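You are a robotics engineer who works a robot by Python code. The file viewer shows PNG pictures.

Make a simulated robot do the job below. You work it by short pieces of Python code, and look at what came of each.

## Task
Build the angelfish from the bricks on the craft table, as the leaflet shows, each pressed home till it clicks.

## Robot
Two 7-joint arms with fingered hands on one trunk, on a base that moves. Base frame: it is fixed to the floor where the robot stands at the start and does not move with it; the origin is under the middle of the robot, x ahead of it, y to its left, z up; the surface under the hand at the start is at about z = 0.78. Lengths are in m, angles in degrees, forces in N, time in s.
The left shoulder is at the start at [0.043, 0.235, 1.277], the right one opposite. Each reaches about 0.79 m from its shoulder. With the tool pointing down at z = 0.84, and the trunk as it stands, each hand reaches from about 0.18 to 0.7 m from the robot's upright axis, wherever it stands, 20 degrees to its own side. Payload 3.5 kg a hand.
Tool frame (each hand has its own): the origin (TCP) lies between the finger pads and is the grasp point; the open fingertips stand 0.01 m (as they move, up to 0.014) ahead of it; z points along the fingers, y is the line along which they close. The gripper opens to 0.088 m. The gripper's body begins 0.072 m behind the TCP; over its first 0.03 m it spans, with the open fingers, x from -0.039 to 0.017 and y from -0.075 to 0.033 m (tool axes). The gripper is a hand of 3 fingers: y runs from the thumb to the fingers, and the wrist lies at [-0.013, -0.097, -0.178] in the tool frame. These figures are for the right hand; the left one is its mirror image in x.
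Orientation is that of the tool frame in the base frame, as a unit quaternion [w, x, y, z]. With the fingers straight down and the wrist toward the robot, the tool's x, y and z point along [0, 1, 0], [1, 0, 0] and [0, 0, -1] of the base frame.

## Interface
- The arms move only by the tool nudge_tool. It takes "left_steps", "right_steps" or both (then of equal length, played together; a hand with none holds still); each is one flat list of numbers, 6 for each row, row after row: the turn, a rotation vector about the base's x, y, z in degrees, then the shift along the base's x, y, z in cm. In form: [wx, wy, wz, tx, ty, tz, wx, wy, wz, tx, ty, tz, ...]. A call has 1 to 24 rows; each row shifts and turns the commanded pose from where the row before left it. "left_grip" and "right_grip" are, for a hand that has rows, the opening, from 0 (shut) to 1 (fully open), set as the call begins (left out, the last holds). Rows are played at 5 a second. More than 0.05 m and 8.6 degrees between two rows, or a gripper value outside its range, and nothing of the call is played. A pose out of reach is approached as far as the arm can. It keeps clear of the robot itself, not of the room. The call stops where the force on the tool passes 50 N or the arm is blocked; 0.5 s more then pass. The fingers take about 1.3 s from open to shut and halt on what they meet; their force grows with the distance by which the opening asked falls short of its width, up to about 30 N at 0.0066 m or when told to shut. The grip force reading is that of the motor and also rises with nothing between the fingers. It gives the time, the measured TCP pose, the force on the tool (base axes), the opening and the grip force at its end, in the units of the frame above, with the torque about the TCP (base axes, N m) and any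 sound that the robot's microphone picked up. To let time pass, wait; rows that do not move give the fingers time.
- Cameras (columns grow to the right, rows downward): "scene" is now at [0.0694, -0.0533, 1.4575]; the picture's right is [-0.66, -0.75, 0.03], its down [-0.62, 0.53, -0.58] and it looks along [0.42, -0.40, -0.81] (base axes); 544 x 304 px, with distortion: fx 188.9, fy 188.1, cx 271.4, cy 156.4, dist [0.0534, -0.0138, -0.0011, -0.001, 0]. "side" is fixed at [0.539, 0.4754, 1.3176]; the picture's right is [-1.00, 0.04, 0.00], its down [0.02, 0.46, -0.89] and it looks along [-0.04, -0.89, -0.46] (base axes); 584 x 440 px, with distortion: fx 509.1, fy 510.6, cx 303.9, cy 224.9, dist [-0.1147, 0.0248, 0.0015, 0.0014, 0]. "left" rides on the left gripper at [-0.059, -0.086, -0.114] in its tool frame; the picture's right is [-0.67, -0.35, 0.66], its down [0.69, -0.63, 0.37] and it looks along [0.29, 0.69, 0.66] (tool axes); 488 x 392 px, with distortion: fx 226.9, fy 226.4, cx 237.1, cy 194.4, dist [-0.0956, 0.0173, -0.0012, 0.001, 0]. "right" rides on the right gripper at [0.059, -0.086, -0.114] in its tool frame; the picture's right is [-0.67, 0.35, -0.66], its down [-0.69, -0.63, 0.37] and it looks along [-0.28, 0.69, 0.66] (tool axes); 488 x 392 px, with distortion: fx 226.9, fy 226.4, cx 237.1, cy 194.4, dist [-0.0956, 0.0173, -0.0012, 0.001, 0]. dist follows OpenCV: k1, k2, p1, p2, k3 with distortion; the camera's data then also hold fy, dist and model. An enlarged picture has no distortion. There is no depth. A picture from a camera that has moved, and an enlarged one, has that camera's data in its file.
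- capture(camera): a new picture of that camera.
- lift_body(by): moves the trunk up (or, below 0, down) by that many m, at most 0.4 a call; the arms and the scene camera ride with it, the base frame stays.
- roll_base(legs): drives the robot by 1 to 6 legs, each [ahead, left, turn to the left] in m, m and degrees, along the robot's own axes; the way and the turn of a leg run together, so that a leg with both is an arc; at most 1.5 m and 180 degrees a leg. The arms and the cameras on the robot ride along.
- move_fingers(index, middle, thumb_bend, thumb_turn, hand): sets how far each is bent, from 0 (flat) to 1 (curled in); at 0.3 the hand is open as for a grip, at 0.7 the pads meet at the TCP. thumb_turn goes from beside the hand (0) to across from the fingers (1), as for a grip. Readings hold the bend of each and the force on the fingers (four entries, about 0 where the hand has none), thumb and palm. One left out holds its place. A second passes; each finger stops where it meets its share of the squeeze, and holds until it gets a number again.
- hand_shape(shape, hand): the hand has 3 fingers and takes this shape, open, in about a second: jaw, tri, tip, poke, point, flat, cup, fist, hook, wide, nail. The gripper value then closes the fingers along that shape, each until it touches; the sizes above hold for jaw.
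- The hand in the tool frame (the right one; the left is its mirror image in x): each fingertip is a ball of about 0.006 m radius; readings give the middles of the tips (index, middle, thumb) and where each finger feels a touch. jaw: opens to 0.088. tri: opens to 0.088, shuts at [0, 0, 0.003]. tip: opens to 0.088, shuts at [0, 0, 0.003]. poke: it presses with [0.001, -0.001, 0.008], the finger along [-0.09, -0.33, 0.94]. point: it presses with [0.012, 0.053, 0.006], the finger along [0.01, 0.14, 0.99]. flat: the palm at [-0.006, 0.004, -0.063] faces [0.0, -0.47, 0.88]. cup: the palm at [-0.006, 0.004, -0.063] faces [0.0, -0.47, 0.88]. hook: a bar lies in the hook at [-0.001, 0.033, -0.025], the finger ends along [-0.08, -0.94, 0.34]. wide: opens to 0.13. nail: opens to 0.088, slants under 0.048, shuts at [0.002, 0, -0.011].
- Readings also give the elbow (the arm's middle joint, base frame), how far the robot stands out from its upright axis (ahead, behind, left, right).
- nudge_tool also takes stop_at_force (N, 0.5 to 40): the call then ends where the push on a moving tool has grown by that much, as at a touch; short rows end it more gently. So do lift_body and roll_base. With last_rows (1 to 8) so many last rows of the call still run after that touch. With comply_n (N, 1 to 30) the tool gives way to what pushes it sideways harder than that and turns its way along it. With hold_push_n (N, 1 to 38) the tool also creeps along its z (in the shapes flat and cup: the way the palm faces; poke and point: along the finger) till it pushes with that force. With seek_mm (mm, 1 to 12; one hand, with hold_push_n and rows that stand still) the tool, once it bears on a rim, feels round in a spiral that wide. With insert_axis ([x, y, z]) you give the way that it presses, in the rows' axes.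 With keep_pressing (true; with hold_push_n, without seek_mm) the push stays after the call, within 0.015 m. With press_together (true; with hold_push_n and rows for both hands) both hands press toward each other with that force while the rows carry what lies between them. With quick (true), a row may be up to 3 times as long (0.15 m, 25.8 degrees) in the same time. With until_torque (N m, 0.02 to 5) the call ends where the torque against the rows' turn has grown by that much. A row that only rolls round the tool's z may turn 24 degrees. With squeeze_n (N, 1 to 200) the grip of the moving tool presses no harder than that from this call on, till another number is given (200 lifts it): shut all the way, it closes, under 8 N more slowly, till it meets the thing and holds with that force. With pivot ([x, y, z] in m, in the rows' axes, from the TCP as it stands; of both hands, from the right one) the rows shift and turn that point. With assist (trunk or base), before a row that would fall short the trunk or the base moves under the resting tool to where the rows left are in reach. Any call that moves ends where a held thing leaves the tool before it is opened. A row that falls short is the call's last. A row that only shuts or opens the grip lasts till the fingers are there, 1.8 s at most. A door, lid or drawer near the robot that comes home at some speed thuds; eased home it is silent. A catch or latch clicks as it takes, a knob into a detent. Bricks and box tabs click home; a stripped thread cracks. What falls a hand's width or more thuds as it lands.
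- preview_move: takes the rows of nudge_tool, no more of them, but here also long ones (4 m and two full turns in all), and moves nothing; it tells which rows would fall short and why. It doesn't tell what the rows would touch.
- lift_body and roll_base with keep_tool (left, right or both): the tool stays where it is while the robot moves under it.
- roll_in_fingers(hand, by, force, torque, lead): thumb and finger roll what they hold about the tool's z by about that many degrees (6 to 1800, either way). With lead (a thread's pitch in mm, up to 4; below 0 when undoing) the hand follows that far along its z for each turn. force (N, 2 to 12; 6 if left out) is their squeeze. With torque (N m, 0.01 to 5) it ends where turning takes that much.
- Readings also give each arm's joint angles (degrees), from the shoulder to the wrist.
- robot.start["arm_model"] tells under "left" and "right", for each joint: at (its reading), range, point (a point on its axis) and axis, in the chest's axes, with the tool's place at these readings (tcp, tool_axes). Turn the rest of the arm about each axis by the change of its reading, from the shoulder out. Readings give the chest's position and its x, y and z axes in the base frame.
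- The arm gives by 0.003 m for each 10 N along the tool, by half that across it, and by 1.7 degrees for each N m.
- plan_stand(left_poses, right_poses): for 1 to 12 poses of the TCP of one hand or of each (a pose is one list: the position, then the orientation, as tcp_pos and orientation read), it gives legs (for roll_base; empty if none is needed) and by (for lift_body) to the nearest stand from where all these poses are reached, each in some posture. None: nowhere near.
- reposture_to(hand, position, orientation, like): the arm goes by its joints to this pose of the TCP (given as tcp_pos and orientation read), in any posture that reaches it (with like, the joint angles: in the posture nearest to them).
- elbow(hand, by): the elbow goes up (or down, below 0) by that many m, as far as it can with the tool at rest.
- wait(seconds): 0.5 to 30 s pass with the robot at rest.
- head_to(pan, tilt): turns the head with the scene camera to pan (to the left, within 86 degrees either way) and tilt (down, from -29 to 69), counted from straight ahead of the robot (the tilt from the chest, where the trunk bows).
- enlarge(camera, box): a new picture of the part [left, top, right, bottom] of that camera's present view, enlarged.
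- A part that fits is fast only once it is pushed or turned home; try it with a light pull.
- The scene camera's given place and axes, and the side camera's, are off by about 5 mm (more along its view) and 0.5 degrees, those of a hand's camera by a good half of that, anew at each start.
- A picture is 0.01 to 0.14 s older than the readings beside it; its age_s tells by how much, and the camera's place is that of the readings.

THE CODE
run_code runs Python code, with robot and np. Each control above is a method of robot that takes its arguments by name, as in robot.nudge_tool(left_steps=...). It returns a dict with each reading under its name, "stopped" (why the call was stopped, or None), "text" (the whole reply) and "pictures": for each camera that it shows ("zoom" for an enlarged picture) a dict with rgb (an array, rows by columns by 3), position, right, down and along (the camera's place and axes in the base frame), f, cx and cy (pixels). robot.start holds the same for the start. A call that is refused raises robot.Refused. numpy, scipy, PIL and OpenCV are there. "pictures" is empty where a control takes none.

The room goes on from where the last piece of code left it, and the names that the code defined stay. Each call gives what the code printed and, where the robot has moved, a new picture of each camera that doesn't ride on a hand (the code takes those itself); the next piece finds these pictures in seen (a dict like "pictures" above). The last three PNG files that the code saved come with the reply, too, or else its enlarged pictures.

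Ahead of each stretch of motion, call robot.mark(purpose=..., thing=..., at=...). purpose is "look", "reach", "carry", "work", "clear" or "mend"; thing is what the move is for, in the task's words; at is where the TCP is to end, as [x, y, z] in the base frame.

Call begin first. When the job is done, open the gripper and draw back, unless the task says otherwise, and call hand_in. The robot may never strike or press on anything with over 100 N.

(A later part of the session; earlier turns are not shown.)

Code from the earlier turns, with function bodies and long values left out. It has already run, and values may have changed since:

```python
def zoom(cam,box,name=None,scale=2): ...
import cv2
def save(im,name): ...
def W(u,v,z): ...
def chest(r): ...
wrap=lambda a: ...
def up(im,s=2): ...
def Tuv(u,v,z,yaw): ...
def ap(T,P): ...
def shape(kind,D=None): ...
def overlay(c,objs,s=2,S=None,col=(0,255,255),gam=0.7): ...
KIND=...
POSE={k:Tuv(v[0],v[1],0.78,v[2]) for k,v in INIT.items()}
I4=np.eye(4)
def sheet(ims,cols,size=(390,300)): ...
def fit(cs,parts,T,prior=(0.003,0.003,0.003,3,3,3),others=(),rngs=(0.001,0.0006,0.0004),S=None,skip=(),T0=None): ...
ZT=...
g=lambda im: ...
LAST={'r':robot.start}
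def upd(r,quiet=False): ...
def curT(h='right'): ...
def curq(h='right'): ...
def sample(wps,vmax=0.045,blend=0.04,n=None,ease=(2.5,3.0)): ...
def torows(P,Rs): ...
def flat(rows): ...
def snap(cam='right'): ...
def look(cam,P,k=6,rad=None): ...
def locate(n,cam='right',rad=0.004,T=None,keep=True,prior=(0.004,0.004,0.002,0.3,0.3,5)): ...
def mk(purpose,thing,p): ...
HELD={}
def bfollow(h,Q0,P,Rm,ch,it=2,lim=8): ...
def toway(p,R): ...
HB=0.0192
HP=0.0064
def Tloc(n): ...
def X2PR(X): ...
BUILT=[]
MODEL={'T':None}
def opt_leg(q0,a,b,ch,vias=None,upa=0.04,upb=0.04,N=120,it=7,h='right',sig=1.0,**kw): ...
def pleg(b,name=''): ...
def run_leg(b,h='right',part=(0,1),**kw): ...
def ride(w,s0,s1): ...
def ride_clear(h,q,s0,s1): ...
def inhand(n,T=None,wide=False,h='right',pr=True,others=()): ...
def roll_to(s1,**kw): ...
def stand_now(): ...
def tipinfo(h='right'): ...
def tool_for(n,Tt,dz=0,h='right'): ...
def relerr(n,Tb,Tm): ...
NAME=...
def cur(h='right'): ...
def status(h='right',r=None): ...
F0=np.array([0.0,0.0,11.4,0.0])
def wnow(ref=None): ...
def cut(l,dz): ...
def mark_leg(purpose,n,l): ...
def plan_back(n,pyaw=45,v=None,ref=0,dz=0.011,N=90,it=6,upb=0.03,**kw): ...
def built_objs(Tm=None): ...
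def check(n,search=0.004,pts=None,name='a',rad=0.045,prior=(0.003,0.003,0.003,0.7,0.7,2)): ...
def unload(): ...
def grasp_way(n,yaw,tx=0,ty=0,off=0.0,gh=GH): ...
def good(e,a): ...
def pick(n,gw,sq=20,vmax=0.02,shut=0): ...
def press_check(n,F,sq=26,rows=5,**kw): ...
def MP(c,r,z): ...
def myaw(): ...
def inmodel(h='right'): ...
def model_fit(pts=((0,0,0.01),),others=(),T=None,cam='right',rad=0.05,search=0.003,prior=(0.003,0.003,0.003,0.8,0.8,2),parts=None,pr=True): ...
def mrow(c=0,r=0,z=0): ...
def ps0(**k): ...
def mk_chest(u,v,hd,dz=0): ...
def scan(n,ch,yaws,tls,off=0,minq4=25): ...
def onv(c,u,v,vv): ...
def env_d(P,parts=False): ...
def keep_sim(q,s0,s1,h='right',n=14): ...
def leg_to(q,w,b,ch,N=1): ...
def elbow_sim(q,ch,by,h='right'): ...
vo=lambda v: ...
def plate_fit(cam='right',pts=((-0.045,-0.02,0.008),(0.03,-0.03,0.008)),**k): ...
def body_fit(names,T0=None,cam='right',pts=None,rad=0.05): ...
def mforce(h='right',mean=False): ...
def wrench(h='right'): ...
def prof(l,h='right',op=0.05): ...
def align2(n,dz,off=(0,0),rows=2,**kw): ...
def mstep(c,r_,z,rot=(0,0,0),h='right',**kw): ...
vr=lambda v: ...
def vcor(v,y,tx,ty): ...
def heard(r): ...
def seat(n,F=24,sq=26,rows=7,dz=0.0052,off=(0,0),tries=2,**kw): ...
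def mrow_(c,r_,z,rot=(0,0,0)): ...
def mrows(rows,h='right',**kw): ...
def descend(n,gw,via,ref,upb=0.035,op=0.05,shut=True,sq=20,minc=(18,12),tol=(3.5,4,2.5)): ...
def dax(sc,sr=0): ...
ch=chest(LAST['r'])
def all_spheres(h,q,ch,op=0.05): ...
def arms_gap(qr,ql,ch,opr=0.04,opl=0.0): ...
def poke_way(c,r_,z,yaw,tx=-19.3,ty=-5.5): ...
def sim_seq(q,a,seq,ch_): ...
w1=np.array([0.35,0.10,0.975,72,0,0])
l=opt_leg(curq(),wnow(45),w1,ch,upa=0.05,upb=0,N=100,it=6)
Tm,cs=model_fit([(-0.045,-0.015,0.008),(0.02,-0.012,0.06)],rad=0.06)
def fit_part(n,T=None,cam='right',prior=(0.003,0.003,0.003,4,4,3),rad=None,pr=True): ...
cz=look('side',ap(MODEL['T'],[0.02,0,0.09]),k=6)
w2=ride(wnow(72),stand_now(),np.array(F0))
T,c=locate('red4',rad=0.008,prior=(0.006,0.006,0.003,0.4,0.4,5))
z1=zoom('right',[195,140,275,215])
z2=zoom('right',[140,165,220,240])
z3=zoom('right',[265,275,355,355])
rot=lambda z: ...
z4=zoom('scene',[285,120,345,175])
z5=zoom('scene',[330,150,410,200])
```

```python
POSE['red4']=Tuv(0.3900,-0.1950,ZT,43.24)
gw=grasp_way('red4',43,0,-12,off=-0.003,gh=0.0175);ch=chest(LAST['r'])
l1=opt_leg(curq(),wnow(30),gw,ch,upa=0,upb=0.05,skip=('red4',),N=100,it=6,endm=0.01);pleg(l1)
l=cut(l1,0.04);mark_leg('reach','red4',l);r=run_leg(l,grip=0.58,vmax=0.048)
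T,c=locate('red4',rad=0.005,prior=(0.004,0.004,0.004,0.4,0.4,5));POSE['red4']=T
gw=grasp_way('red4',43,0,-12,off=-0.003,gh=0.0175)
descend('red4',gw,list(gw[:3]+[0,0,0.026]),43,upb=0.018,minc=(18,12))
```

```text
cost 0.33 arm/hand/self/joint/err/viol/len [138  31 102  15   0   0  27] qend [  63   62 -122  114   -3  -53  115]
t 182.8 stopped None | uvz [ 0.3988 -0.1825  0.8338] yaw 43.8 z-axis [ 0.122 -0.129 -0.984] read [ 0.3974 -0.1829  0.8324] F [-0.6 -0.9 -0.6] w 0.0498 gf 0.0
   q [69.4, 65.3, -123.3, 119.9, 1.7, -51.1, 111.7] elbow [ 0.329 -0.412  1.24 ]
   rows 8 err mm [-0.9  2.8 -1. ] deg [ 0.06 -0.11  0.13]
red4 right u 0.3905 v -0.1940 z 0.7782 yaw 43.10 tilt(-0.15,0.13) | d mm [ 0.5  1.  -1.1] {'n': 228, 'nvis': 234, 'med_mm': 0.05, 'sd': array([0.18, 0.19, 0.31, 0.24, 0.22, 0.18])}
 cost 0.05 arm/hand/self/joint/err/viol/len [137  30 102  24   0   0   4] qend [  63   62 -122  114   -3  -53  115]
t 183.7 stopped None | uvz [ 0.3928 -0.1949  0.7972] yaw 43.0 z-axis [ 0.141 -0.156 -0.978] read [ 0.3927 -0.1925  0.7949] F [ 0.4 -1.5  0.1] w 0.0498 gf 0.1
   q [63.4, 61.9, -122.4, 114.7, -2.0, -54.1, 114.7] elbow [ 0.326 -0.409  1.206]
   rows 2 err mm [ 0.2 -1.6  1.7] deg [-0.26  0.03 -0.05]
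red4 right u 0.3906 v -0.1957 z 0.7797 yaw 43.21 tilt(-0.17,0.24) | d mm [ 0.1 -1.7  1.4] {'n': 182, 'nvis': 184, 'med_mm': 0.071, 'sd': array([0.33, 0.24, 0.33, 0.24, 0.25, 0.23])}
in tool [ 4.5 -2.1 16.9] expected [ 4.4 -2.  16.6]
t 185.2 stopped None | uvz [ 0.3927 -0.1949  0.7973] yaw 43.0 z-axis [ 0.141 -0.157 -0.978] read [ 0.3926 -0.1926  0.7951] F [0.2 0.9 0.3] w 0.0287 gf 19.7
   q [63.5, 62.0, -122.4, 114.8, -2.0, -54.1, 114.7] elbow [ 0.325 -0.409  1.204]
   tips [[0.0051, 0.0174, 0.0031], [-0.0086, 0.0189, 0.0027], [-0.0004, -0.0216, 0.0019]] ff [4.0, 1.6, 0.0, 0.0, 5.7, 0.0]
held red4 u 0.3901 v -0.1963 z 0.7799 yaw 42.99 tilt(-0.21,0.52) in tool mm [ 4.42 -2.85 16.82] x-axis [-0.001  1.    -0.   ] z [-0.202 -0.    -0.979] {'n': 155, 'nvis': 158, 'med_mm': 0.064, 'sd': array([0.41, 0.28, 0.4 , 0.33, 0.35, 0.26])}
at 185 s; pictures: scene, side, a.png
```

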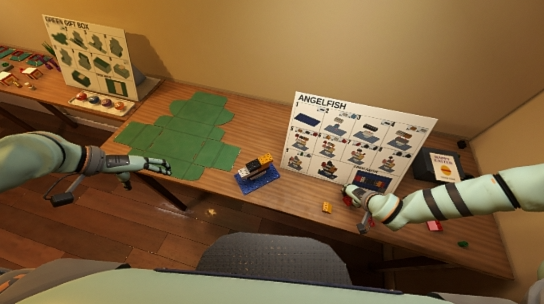

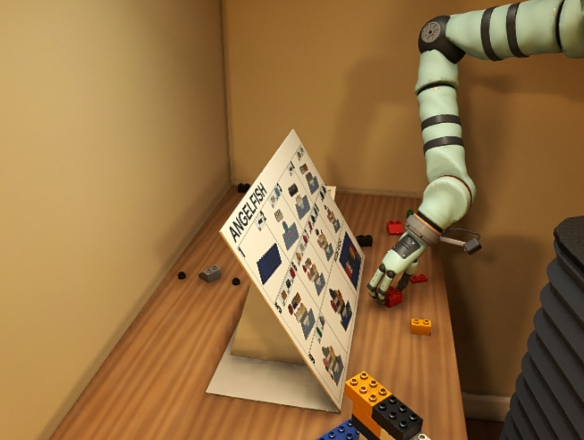

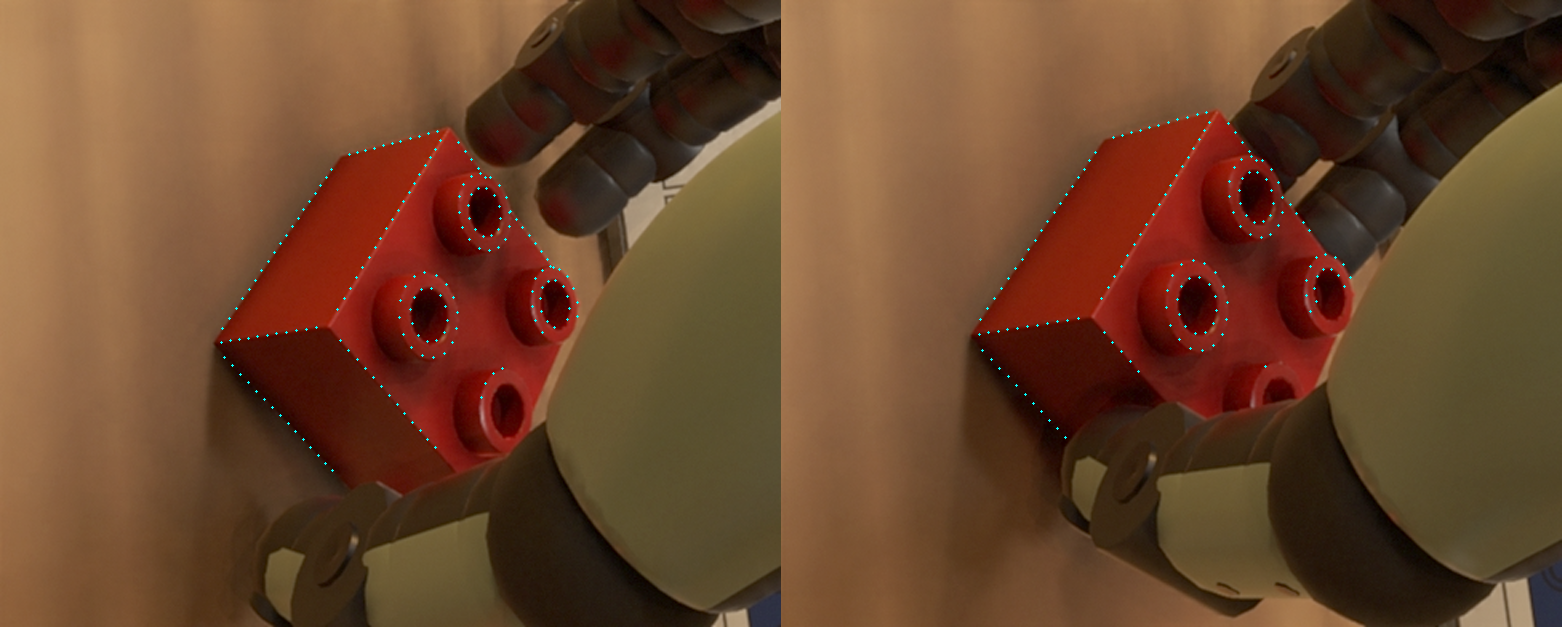

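```python
ZL4=HP+5*HB+0.0043
wl=poke_way(0.008,0.008,ZL4+0.012,-112)
mk('reach','the fish\'s back, to steady it',W(*wl[:3]))
r=upd(robot.hand_shape(shape='poke',hand='left'));status('left',r);tipinfo('left');tipinfo('right')
ch=chest(LAST['r'])
lL=opt_leg(curq('left'),toway(*cur('left')),wl,ch,upa=0,upb=0.03,N=100,it=6,h='left',op=0.0,endm=0.01);pleg(lL,'left')
T,c=inhand('red4')
lR=plan_back('red4',v=[[0.37,-0.10,0.89],[0.33,0.05,0.93],[0.33,0.17,0.935]],ref=43,dz=0.012,N=120,it=6,upb=0.03)
print([arms_gap(a,b,ch)[0] for a,b in zip(lR['Q'][::3],lL['Q'][::3])]);print(lR['X'][::10].round(3));print(lL['X'][::10].round(3))
save(up(snap('left')['rgb'],2),'a');save(up(look('scene',cur('left')[0],k=5)['rgb'],2),'b')
```

```text
t 186.8 stopped None | uvz [0.2119 0.3941 0.9791] yaw -45.0 z-axis [-0.004  0.003 -1.   ] read [0.2119 0.3941 0.9791] F [-0.   0.1 -1.1] w 0.0 gf 0.1
   q [-27.6, 82.4, 9.6, 126.0, 113.1, -54.7, -26.5] elbow [-0.127  0.52   1.226]
   t 186.8 tips [[-0.0023, 0.0021, 0.0028], [0.008, -0.0016, -0.037], [-0.0116, 0.0029, -0.0319]] ff [0.0, 0.0, 0.0, 0.0, 0.0, 0.0] w 0.0 gf 0.1
   t 186.8 tips [[0.0051, 0.0174, 0.0031], [-0.01, 0.0182, 0.0031], [0.0001, -0.0209, 0.0017]] ff [13.1, 5.8, 0.1, 0.0, 18.5, 0.1] w 0.0237 gf 19.9
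left cost 0.58 arm/hand/self/joint/err/viol/len [171 121 181  18   1   0  42] qend [  52   24  -46   54  145 -113  -58]
held red4 u 0.3908 v -0.1964 z 0.7799 yaw 42.98 tilt(-0.09,0.54) in tool mm [ 4.19 -2.12 16.82] x-axis [-0.     1.     0.002] z [-0.202  0.002 -0.979] {'n': 156, 'nvis': 156, 'med_mm': 0.067, 'sd': array([0.44, 0.29, 0.42, 0.32, 0.37, 0.27])}
  back  cost 0.49 arm/hand/self/joint/err/viol/len [139  37  66  19   0   0  48] qend [  83    4 -101   88   57  -80  108]
[358, 358, 358, 357, 357, 357, 329, 270, 208, 144, 82, 27, -8, 17, 29, 34]
[[  0.393  -0.195   0.797  43.019   0.197 -12.137]
 [  0.393  -0.191   0.823  43.059   0.165 -12.15 ]
 [  0.395  -0.158   0.843  43.351  -0.046 -12.228]
 [  0.39   -0.09    0.867  44.446  -0.407 -12.216]
 [  0.368  -0.      0.895  46.529  -0.671 -11.925]
 [  0.348   0.092   0.923  47.556  -0.524 -11.769]
 [  0.341   0.162   0.937  47.027  -0.201 -11.814]
 [  0.345   0.192   0.929  46.13   -0.199 -11.799]
 [  0.349   0.2     0.913  45.633  -0.273 -11.772]]
[[   0.212    0.394    0.979  -44.993    0.253   -0.043]
 [   0.269    0.38     0.968  -58.512   -4.344   -0.461]
 [   0.325    0.351    0.958  -69.812   -9.844   -1.614]
 [   0.359    0.311    0.948  -79.944  -13.385   -2.598]
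 [   0.374    0.268    0.938  -89.334  -15.086   -3.317]
 [   0.385    0.225    0.932  -98.066  -16.441   -4.046]
 [   0.396    0.188    0.928 -105.445  -17.878   -4.785]
 [   0.404    0.165    0.923 -110.113  -18.887   -5.293]
 [   0.407    0.157    0.916 -111.799  -19.256   -5.478]]
at 187 s; pictures: scene, side, a.png, b.png
```

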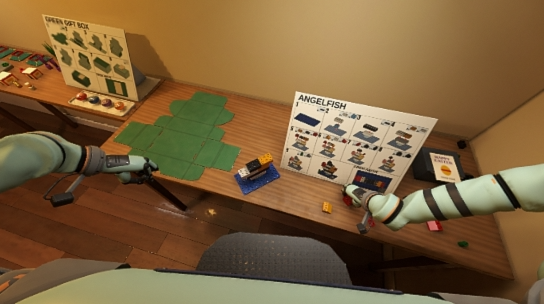

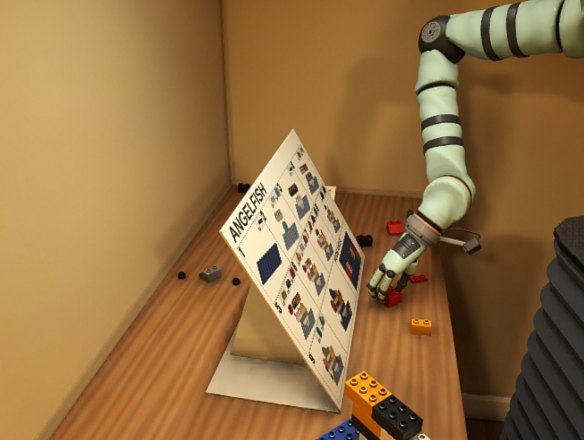

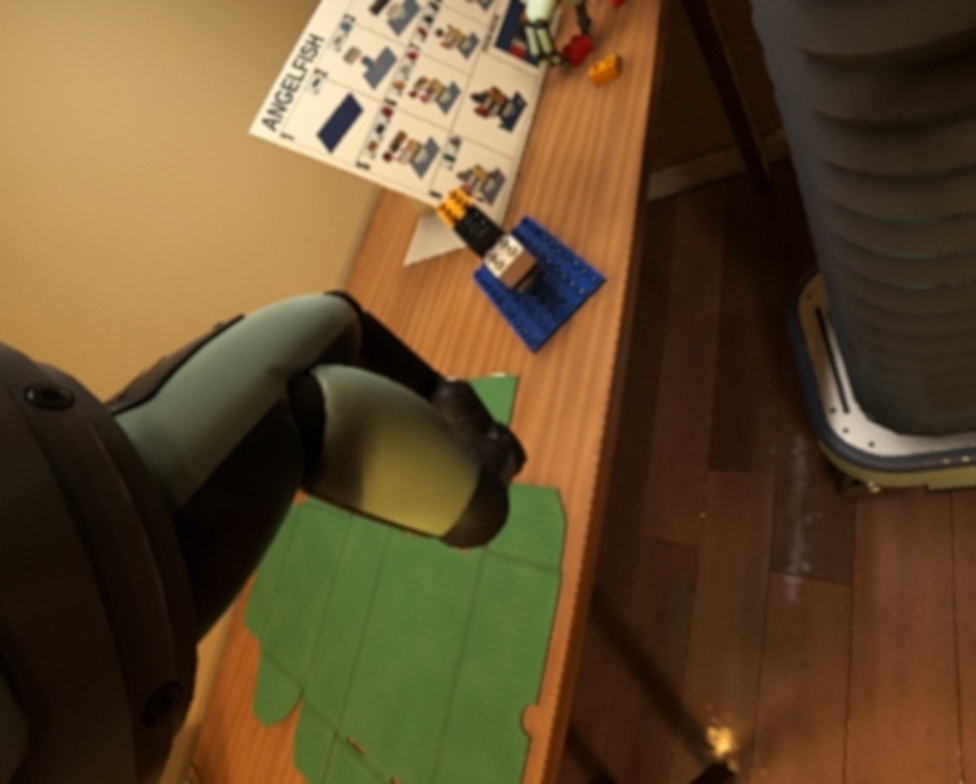

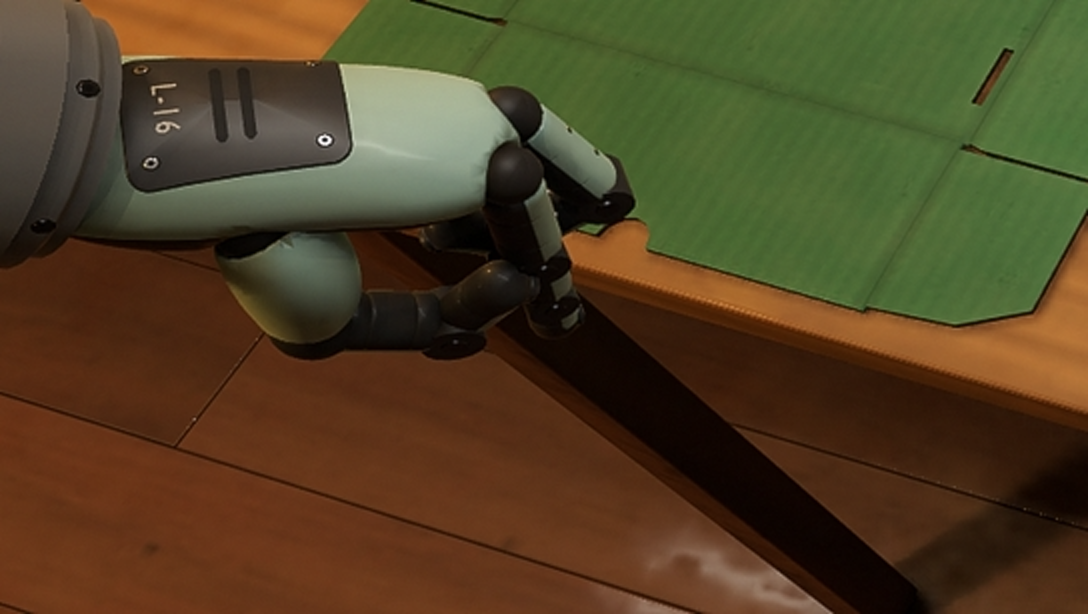

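```python
PK=np.array([-0.0018,0.0001,0.0084])
def leg_rows(l,h,vmax=0.048):
    X=l['X'].copy();w=toway(*cur(h));w[3]=X[0,3]+wrap(w[3]-X[0,3]);X+=(w-X[0])*np.linspace(1,0,len(X))[:,None]
    P,Rm=X2PR(X);return sample(list(zip(P,Rm)),vmax,0)
def sync(lR,lL,dR=0,dL=0,vR=0.048,vL=0.048,pr=True):
    ch=chest(LAST['r']);out={}
    PR={'right':leg_rows(lR,'right',vR),'left':leg_rows(lL,'left',vL)};dl={'right':dR,'left':dL};N=max(len(PR[h][0])-1+dl[h] for h in PR);Qs={}
    for h,(P,Rs) in PR.items():
        idx=np.clip(np.arange(N+1)-dl[h],0,len(P)-1);P=P[idx];Rs=Rs[idx];out[h]=torows(P,Rs);Qs[h]=bfollow(h,[curq(h)],P[None],Rs.as_matrix()[None],ch,it=4)[0][0]
    gaps=[arms_gap(a,b,ch)[0] for a,b in zip(Qs['right'],Qs['left'])]
    if pr: print('rows',N,'gaps',gaps)
    return out,min(gaps)
def go2(rows,pre=None,**kw):
    if pre: rows={h:np.vstack([pre[h],rows[h]]) for h in rows}
    for i in range(0,len(rows['right']),24):
        r=upd(robot.nudge_tool(right_steps=flat(rows['right'][i:i+24]),left_steps=flat(rows['left'][i:i+24]),**kw))
        if r['stopped']: break
    status('right',r);status('left');return r
wl=poke_way(0.008,0.008,ZL4+0.012,-112)
lL=opt_leg(curq('left'),toway(*cur('left')),wl,ch,vias=[[0.30,0.36,0.97],[0.38,0.29,0.95],[0.405,0.21,0.94]],upa=0,upb=0.025,N=100,it=5,h='left',op=0.0,endm=0.01,sig=0.5);pleg(lL,'left')
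lR=plan_back('red4',v=[[0.37,-0.10,0.88],[0.32,0.05,0.925],[0.315,0.17,0.93]],ref=43,dz=0.012,N=100,it=4,upb=0.03,sig=0.3)
print(lR['X'][::10].round(3))
rows,gp=sync(lR,lL,dR=0)
```

```text
left cost 0.58 arm/hand/self/joint/err/viol/len [171 121 180  18   1   0  42] qend [  52   24  -45   54  145 -114  -58]
  back  cost 0.50 arm/hand/self/joint/err/viol/len [139  37  65  18   0   0  47] qend [  85    4 -102   88   58  -79  108]
[[  0.393  -0.195   0.797  43.019   0.197 -12.137]
 [  0.393  -0.19    0.817  43.3     0.258 -12.144]
 [  0.394  -0.154   0.842  45.162   0.662 -12.188]
 [  0.385  -0.083   0.874  47.924   1.132 -12.28 ]
 [  0.356   0.006   0.902  49.583   1.136 -12.427]
 [  0.332   0.098   0.923  50.951   1.261 -12.703]
 [  0.328   0.168   0.93   50.949   1.246 -12.761]
 [  0.34    0.195   0.92   47.98    0.405 -12.221]
 [  0.349   0.2     0.906  45.838  -0.207 -11.818]]
rows 13 gaps [358, 358, 358, 357, 356, 307, 237, 167, 101, 45, 34, 43, 35, 35]
at 187 s; pictures: none, as the robot has not moved
```

```python
mark_leg('carry','red4',lR);r=go2(rows)
e,a=check('red4')
def ltip():
    p,R=cur('left');t=p+R@np.array(LAST['r']['left_fingertips'][0]);m=ap(np.linalg.inv(MODEL['T']),t)*1000;print('left tip centre in model mm',m.round(1));return t
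t=ltip()
ims=[]
for cam in ('right','left','side','scene'):
    c=look(cam,t-[0,0,0.008],rad=0.035);ims.append(overlay(c,built_objs(),1,S=np.zeros((0,4))) if cam in('right','left') else g(c['rgb'],0.7))
save(sheet(ims,2,(700,540)),'b')
```

```text
t 190.5 stopped None | uvz [0.3505 0.2013 0.8921] yaw 45.6 z-axis [ 0.15  -0.138 -0.979] read [0.3498 0.2027 0.8907] F [-1.2 -0.2 -1.2] w 0.023 gf 19.9
   q [84.8, 3.5, -102.4, 88.2, 57.7, -79.0, 109.0] elbow [ 0.35  -0.088  1.204]
t 190.5 stopped None | uvz [0.4087 0.1565 0.9065] yaw -111.8 z-axis [-0.211 -0.274 -0.938] read [0.4087 0.1565 0.9065] F [-0.9  0.6  0.1] w 0.0 gf 0.0
   q [51.5, 25.0, -45.4, 55.4, 144.9, -113.2, -57.7] elbow [0.216 0.354 1.1  ]
held red4 u 0.3489 v 0.1999 z 0.8745 yaw 45.73 tilt(-0.99,1.04) in tool mm [ 3.76 -2.24 17.1 ] x-axis [0.004 1.    0.006] z [-0.179  0.007 -0.984] {'n': 154, 'nvis': 154, 'med_mm': 0.053, 'sd': array([0.44, 0.29, 0.41, 0.31, 0.37, 0.26])}
model right u 0.3929 v 0.1564 z 0.7799 yaw -44.46 tilt(0.09,-0.04) | d mm [-1.1  1.2  0.3] {'n': 2513, 'nvis': 2571, 'med_mm': 0.138, 'sd': array([0.06, 0.05, 0.11, 0.04, 0.06, 0.03])}
  >> red4 off its seat (col,row,up) mm [ 1.94  0.16 11.39] deg [-0.02 -1.53  0.19]
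left tip centre in model mm [  9.9   8.2 124.3]
Traceback (most recent call last):
  File "code133", line 8, in <module>
    c=look(cam,t-[0,0,0.008],rad=0.035);ims.append(overlay(c,built_objs(),1,S=np.zeros((0,4))) if cam in('right','left') else g(c['rgb'],0.7))
                                                                                                                              ~^^^^^^^^^^^^^^
TypeError: <lambda>() takes 1 positional argument but 2 were given
at 190 s; pictures: scene, side, a.png
```

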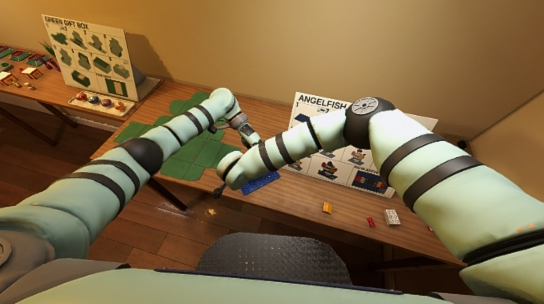

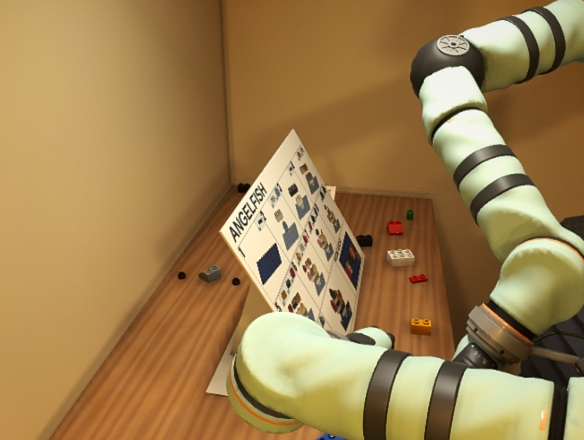

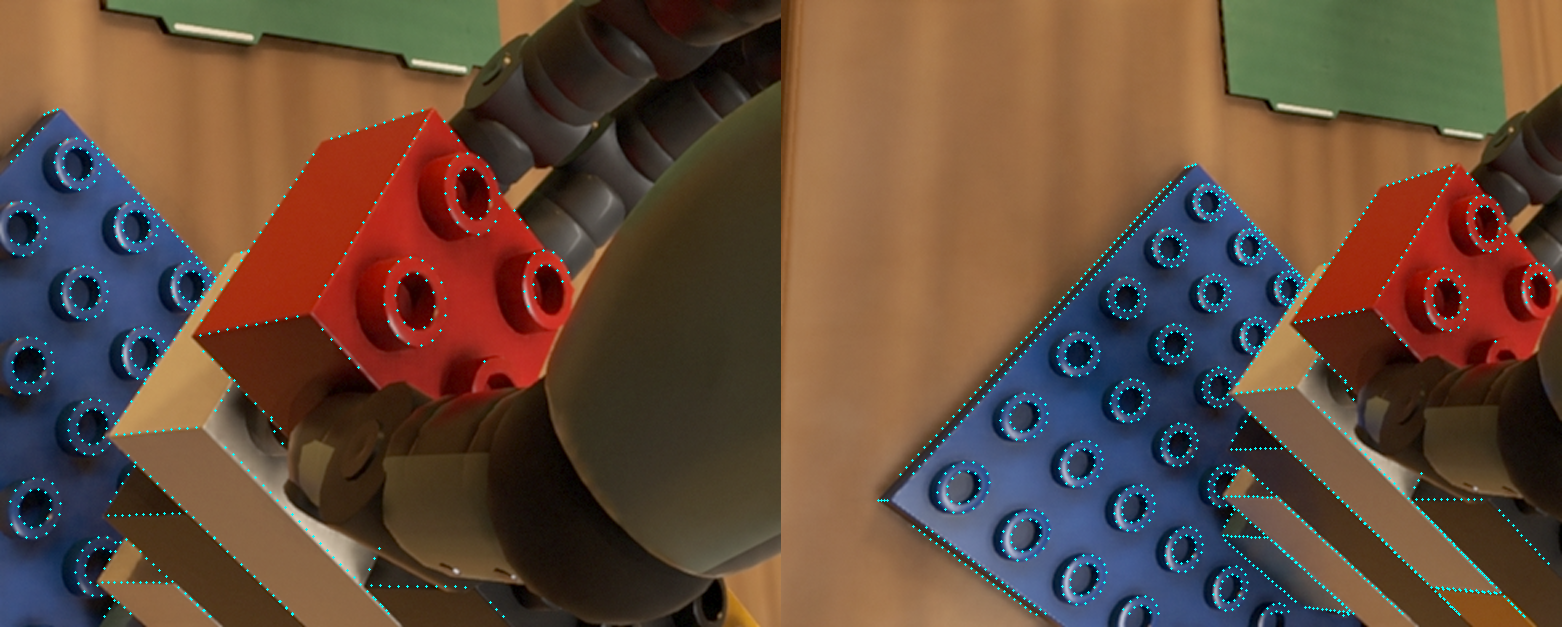

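```python
ims=[]
cL=look('left',t-[0,0,0.012],rad=0.045)
save(np.hstack([up(g(cL['rgb']),1.6),overlay(cL,built_objs(),1.6,S=np.array([[0,0,0,1e-4]]))]),'a')
save(up(snap('left')['rgb'],2),'b');save(up(g(look('scene',t,rad=0.1)['rgb']),2),'c')
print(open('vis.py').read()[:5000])
```

```text
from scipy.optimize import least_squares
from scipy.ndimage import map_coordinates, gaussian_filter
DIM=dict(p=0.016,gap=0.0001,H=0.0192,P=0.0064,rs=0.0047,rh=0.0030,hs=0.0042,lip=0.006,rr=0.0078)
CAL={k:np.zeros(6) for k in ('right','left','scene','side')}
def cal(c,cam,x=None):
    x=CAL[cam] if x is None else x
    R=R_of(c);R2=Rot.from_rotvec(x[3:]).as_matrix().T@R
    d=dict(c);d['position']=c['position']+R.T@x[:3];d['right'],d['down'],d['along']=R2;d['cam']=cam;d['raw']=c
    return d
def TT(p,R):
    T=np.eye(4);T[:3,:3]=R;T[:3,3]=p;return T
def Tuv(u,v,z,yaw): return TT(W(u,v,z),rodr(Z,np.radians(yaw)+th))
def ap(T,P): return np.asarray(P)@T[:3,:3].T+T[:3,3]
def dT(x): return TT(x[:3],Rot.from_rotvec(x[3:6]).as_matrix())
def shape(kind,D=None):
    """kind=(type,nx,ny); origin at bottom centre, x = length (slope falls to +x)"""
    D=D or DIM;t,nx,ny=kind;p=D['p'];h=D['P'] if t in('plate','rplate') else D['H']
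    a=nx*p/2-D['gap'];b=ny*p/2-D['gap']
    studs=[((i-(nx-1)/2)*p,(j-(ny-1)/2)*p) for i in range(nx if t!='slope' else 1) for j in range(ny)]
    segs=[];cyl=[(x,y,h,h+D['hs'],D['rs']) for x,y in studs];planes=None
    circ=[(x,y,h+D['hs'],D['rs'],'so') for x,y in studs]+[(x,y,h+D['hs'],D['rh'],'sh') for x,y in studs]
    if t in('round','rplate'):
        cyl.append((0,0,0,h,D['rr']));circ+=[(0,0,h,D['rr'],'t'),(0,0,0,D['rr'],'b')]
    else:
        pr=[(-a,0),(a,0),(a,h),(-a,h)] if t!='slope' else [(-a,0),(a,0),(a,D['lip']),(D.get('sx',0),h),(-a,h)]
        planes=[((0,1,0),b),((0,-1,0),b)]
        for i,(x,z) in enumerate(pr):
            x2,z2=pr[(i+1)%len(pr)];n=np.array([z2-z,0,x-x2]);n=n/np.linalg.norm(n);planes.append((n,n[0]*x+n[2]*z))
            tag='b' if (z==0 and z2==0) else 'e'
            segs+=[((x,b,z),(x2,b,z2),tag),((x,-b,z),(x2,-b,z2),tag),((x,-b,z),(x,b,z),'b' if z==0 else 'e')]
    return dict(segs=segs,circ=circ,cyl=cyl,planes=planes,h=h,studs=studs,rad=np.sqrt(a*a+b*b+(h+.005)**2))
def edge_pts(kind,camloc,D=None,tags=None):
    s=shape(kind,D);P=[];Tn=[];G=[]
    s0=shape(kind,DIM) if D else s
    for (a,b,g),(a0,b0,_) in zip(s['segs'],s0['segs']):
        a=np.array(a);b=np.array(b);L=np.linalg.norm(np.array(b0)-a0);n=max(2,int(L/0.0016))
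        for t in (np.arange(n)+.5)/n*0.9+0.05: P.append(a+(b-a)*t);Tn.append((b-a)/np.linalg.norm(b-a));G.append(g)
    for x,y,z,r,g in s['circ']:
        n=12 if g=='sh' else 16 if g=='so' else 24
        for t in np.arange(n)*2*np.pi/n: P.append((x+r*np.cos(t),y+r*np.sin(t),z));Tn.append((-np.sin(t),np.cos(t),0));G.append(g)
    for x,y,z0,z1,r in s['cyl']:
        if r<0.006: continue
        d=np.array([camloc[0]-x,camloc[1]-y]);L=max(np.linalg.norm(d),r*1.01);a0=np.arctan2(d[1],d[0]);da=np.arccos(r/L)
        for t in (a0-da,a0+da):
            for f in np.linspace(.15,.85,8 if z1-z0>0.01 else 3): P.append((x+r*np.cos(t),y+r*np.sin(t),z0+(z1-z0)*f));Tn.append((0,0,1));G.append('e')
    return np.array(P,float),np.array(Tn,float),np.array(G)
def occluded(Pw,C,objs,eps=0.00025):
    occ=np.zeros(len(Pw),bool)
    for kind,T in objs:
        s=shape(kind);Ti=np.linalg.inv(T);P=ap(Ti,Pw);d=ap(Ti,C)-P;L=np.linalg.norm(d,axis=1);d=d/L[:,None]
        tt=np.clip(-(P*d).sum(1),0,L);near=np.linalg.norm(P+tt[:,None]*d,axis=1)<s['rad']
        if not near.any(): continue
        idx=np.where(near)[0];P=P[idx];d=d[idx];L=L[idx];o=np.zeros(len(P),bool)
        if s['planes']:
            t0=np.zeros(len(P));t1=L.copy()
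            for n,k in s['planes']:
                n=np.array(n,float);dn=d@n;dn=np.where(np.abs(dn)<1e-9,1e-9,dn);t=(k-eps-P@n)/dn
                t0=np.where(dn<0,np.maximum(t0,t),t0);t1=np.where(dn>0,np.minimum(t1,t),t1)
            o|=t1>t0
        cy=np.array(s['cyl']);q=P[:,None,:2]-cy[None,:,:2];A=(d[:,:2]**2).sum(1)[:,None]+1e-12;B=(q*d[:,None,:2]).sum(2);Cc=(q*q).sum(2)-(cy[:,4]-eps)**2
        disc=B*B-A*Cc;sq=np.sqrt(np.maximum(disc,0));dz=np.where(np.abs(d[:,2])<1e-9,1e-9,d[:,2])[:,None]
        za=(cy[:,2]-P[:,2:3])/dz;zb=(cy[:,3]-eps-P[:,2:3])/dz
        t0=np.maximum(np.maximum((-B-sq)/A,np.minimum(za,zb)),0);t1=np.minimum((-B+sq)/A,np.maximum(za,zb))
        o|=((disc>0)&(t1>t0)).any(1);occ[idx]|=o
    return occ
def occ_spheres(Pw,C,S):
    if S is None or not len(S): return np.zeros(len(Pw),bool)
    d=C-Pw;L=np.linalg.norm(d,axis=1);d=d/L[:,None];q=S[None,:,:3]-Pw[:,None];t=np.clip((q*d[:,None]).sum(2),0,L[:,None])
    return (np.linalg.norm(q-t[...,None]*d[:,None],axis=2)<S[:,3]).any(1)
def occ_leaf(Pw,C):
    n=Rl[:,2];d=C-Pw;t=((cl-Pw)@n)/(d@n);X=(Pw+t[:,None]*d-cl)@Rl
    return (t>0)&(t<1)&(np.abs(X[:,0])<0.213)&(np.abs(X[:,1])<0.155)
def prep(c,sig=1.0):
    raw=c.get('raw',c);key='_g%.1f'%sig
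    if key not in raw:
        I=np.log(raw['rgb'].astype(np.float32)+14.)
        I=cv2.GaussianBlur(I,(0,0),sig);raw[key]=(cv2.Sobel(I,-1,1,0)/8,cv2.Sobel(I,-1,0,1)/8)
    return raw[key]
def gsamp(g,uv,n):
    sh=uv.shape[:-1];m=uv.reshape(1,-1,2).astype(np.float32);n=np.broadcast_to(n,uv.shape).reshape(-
at 190 s; pictures: a.png, b.png, c.png
```

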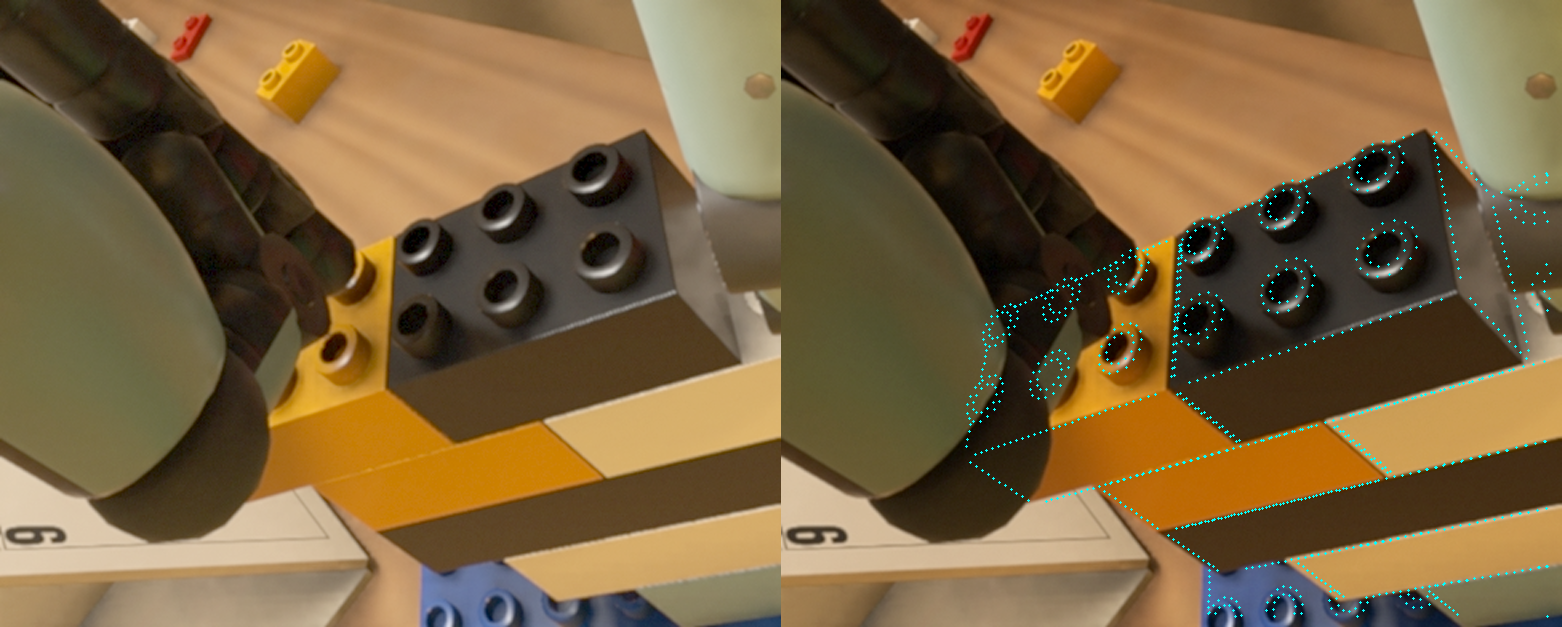

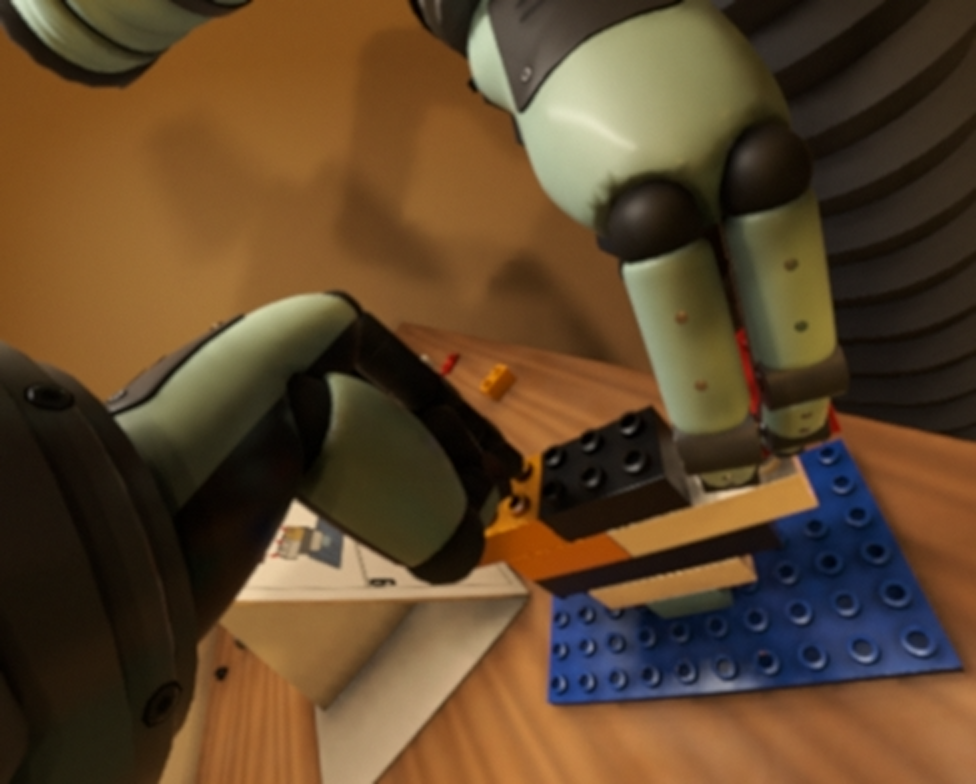

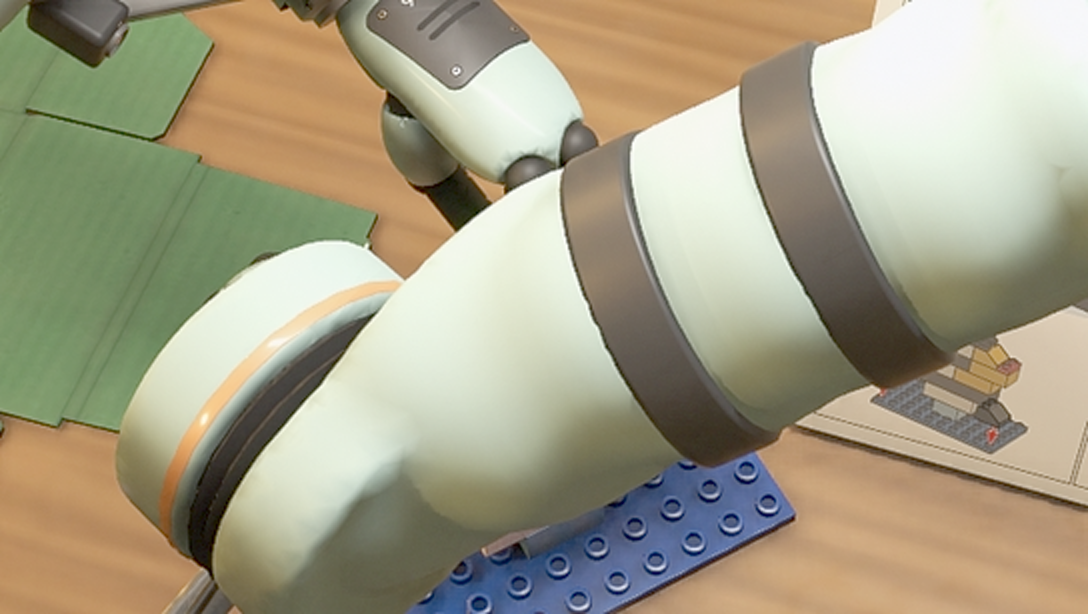

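```python
def proj_(c,P):
    d=np.atleast_2d(P)-c['position'];z=d@c['along'];return np.c_[c['cx']+c['f']*(d@c['right'])/z,c['cy']+c['f']*(d@c['down'])/z],z
def draw_ball(im,c,p,rad,s,col=(255,0,255)):
    uv,z=proj_(c,p);cv2.circle(im,tuple(int(round((x+0.5)*s)) for x in uv[0]),int(round(rad*c['f']/z[0]*s)),col,1,cv2.LINE_AA)
Tl,csl=model_fit([(-0.01,0.012,0.085),(-0.04,0.03,0.01)],cam='left',rad=0.045,others=[(KIND['red4'],curT()@HELD['red4'])])
print('tip in model by left cam',(ap(np.linalg.inv(Tl),t)*1000).round(1))
cL=look('left',t-[0,0,0.005],rad=0.025);im=np.ascontiguousarray(up((255*(cL['rgb']/255.)**0.45).astype(np.uint8),2.2));draw_ball(im,cL,t,0.006,2.2);save(im,'a')
```

```text
model left u 0.3943 v 0.1555 z 0.7800 yaw -44.48 tilt(-0.40,0.07) | d mm [ 1.4 -0.9  0.1] {'n': 3289, 'nvis': 3439, 'med_mm': 0.196, 'sd': array([0.03, 0.04, 0.08, 0.04, 0.03, 0.03])}
tip in model by left cam [  9.3   8.5 124. ]
at 190 s; pictures: a.png
```

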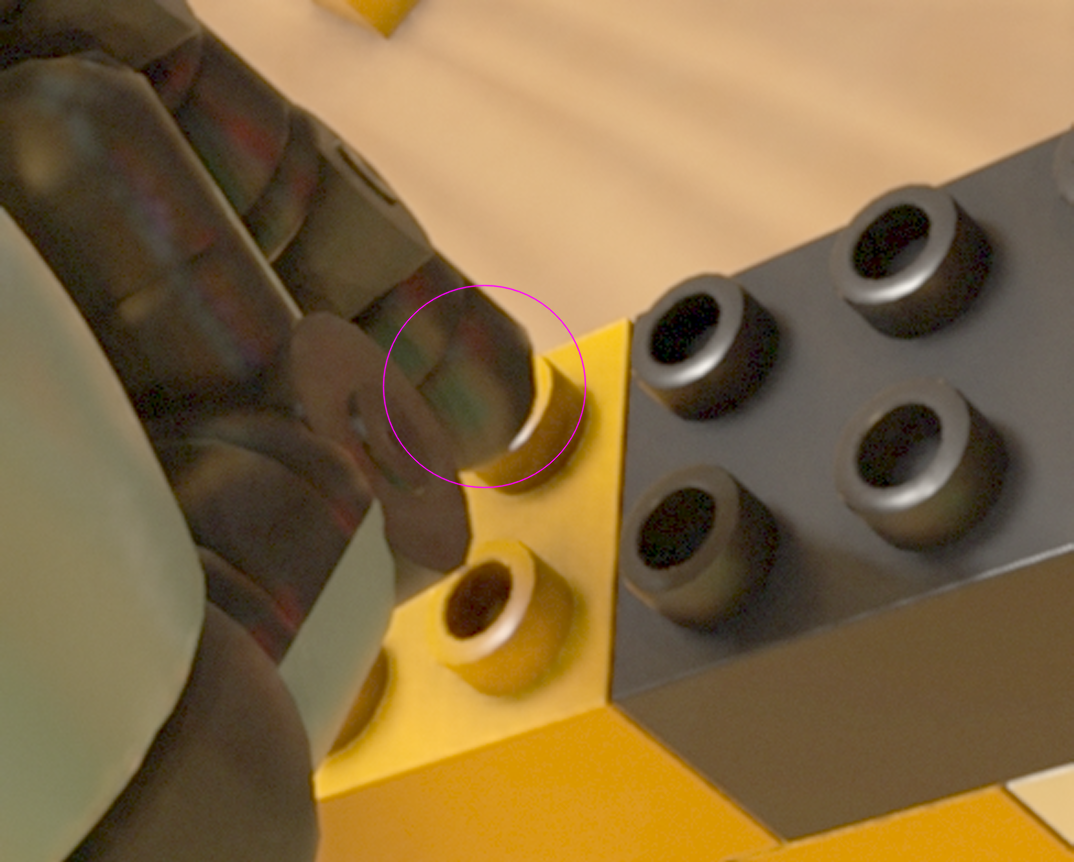

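```python
def both(tgR,dL,n=2,**kw):
    P,Rs=sample([cur(),tgR],0.048,0,n);rR=torows(P,Rs);pl,Rl_=cur('left');P,Rs=sample([(pl,Rl_),(pl+MODEL['T'][:3,:3]@np.array(dL)/1000,Rl_)],0.048,0,n)
    return go2({'right':rR,'left':torows(P,Rs)},**kw)
tg=tool_for('red4',MODEL['T']@Tloc('red4'),0.0055);mk('carry',NAME['red4'],tg[0])
both(tg,(-2.4,-0.6,-9.0));e,a=check('red4',search=0.0024);t=ltip()
cL=look('left',t-[0,0,0.005],rad=0.025);im=np.ascontiguousarray(up((255*(cL['rgb']/255.)**0.45).astype(np.uint8),2.0));draw_ball(im,cL,t,0.006,2.0);save(im,'b')
```

```text
t 191.3 stopped None | uvz [0.3472 0.2027 0.8845] yaw 45.6 z-axis [ 0.132 -0.12  -0.984] read [0.348  0.2043 0.8839] F [-0.6 -1.6  0.7] w 0.0229 gf 20.0
   q [83.5, 3.6, -102.5, 87.7, 56.0, -77.2, 109.0] elbow [ 0.35  -0.091  1.199]
t 191.3 stopped None | uvz [0.4068 0.1557 0.8991] yaw -111.8 z-axis [-0.215 -0.275 -0.937] read [0.4068 0.1557 0.8991] F [ 0.1  0.3 -0.1] w 0.0 gf 0.1
   q [50.8, 24.5, -45.3, 54.5, 144.0, -113.0, -58.9] elbow [0.217 0.348 1.097]
held red4 u 0.3455 v 0.2013 z 0.8669 yaw 46.53 tilt(-0.19,-0.07) in tool mm [ 3.46 -2.3  17.31] x-axis [0.017 1.    0.   ] z [-0.177  0.003 -0.984] {'n': 153, 'nvis': 155, 'med_mm': 0.059, 'sd': array([0.43, 0.28, 0.42, 0.32, 0.37, 0.26])}
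model right u 0.3914 v 0.1564 z 0.7793 yaw -44.43 tilt(0.21,0.05) | d mm [-1.5  0.  -0.5] {'n': 2313, 'nvis': 2374, 'med_mm': 0.139, 'sd': array([0.06, 0.05, 0.11, 0.04, 0.07, 0.04])}
  >> red4 off its seat (col,row,up) mm [-0.47 -0.35  4.2 ] deg [ 0.37 -0.21  0.96]
left tip centre in model mm [ 10.1   7.  117.4]
at 191 s; pictures: scene, side, a.png, b.png
```

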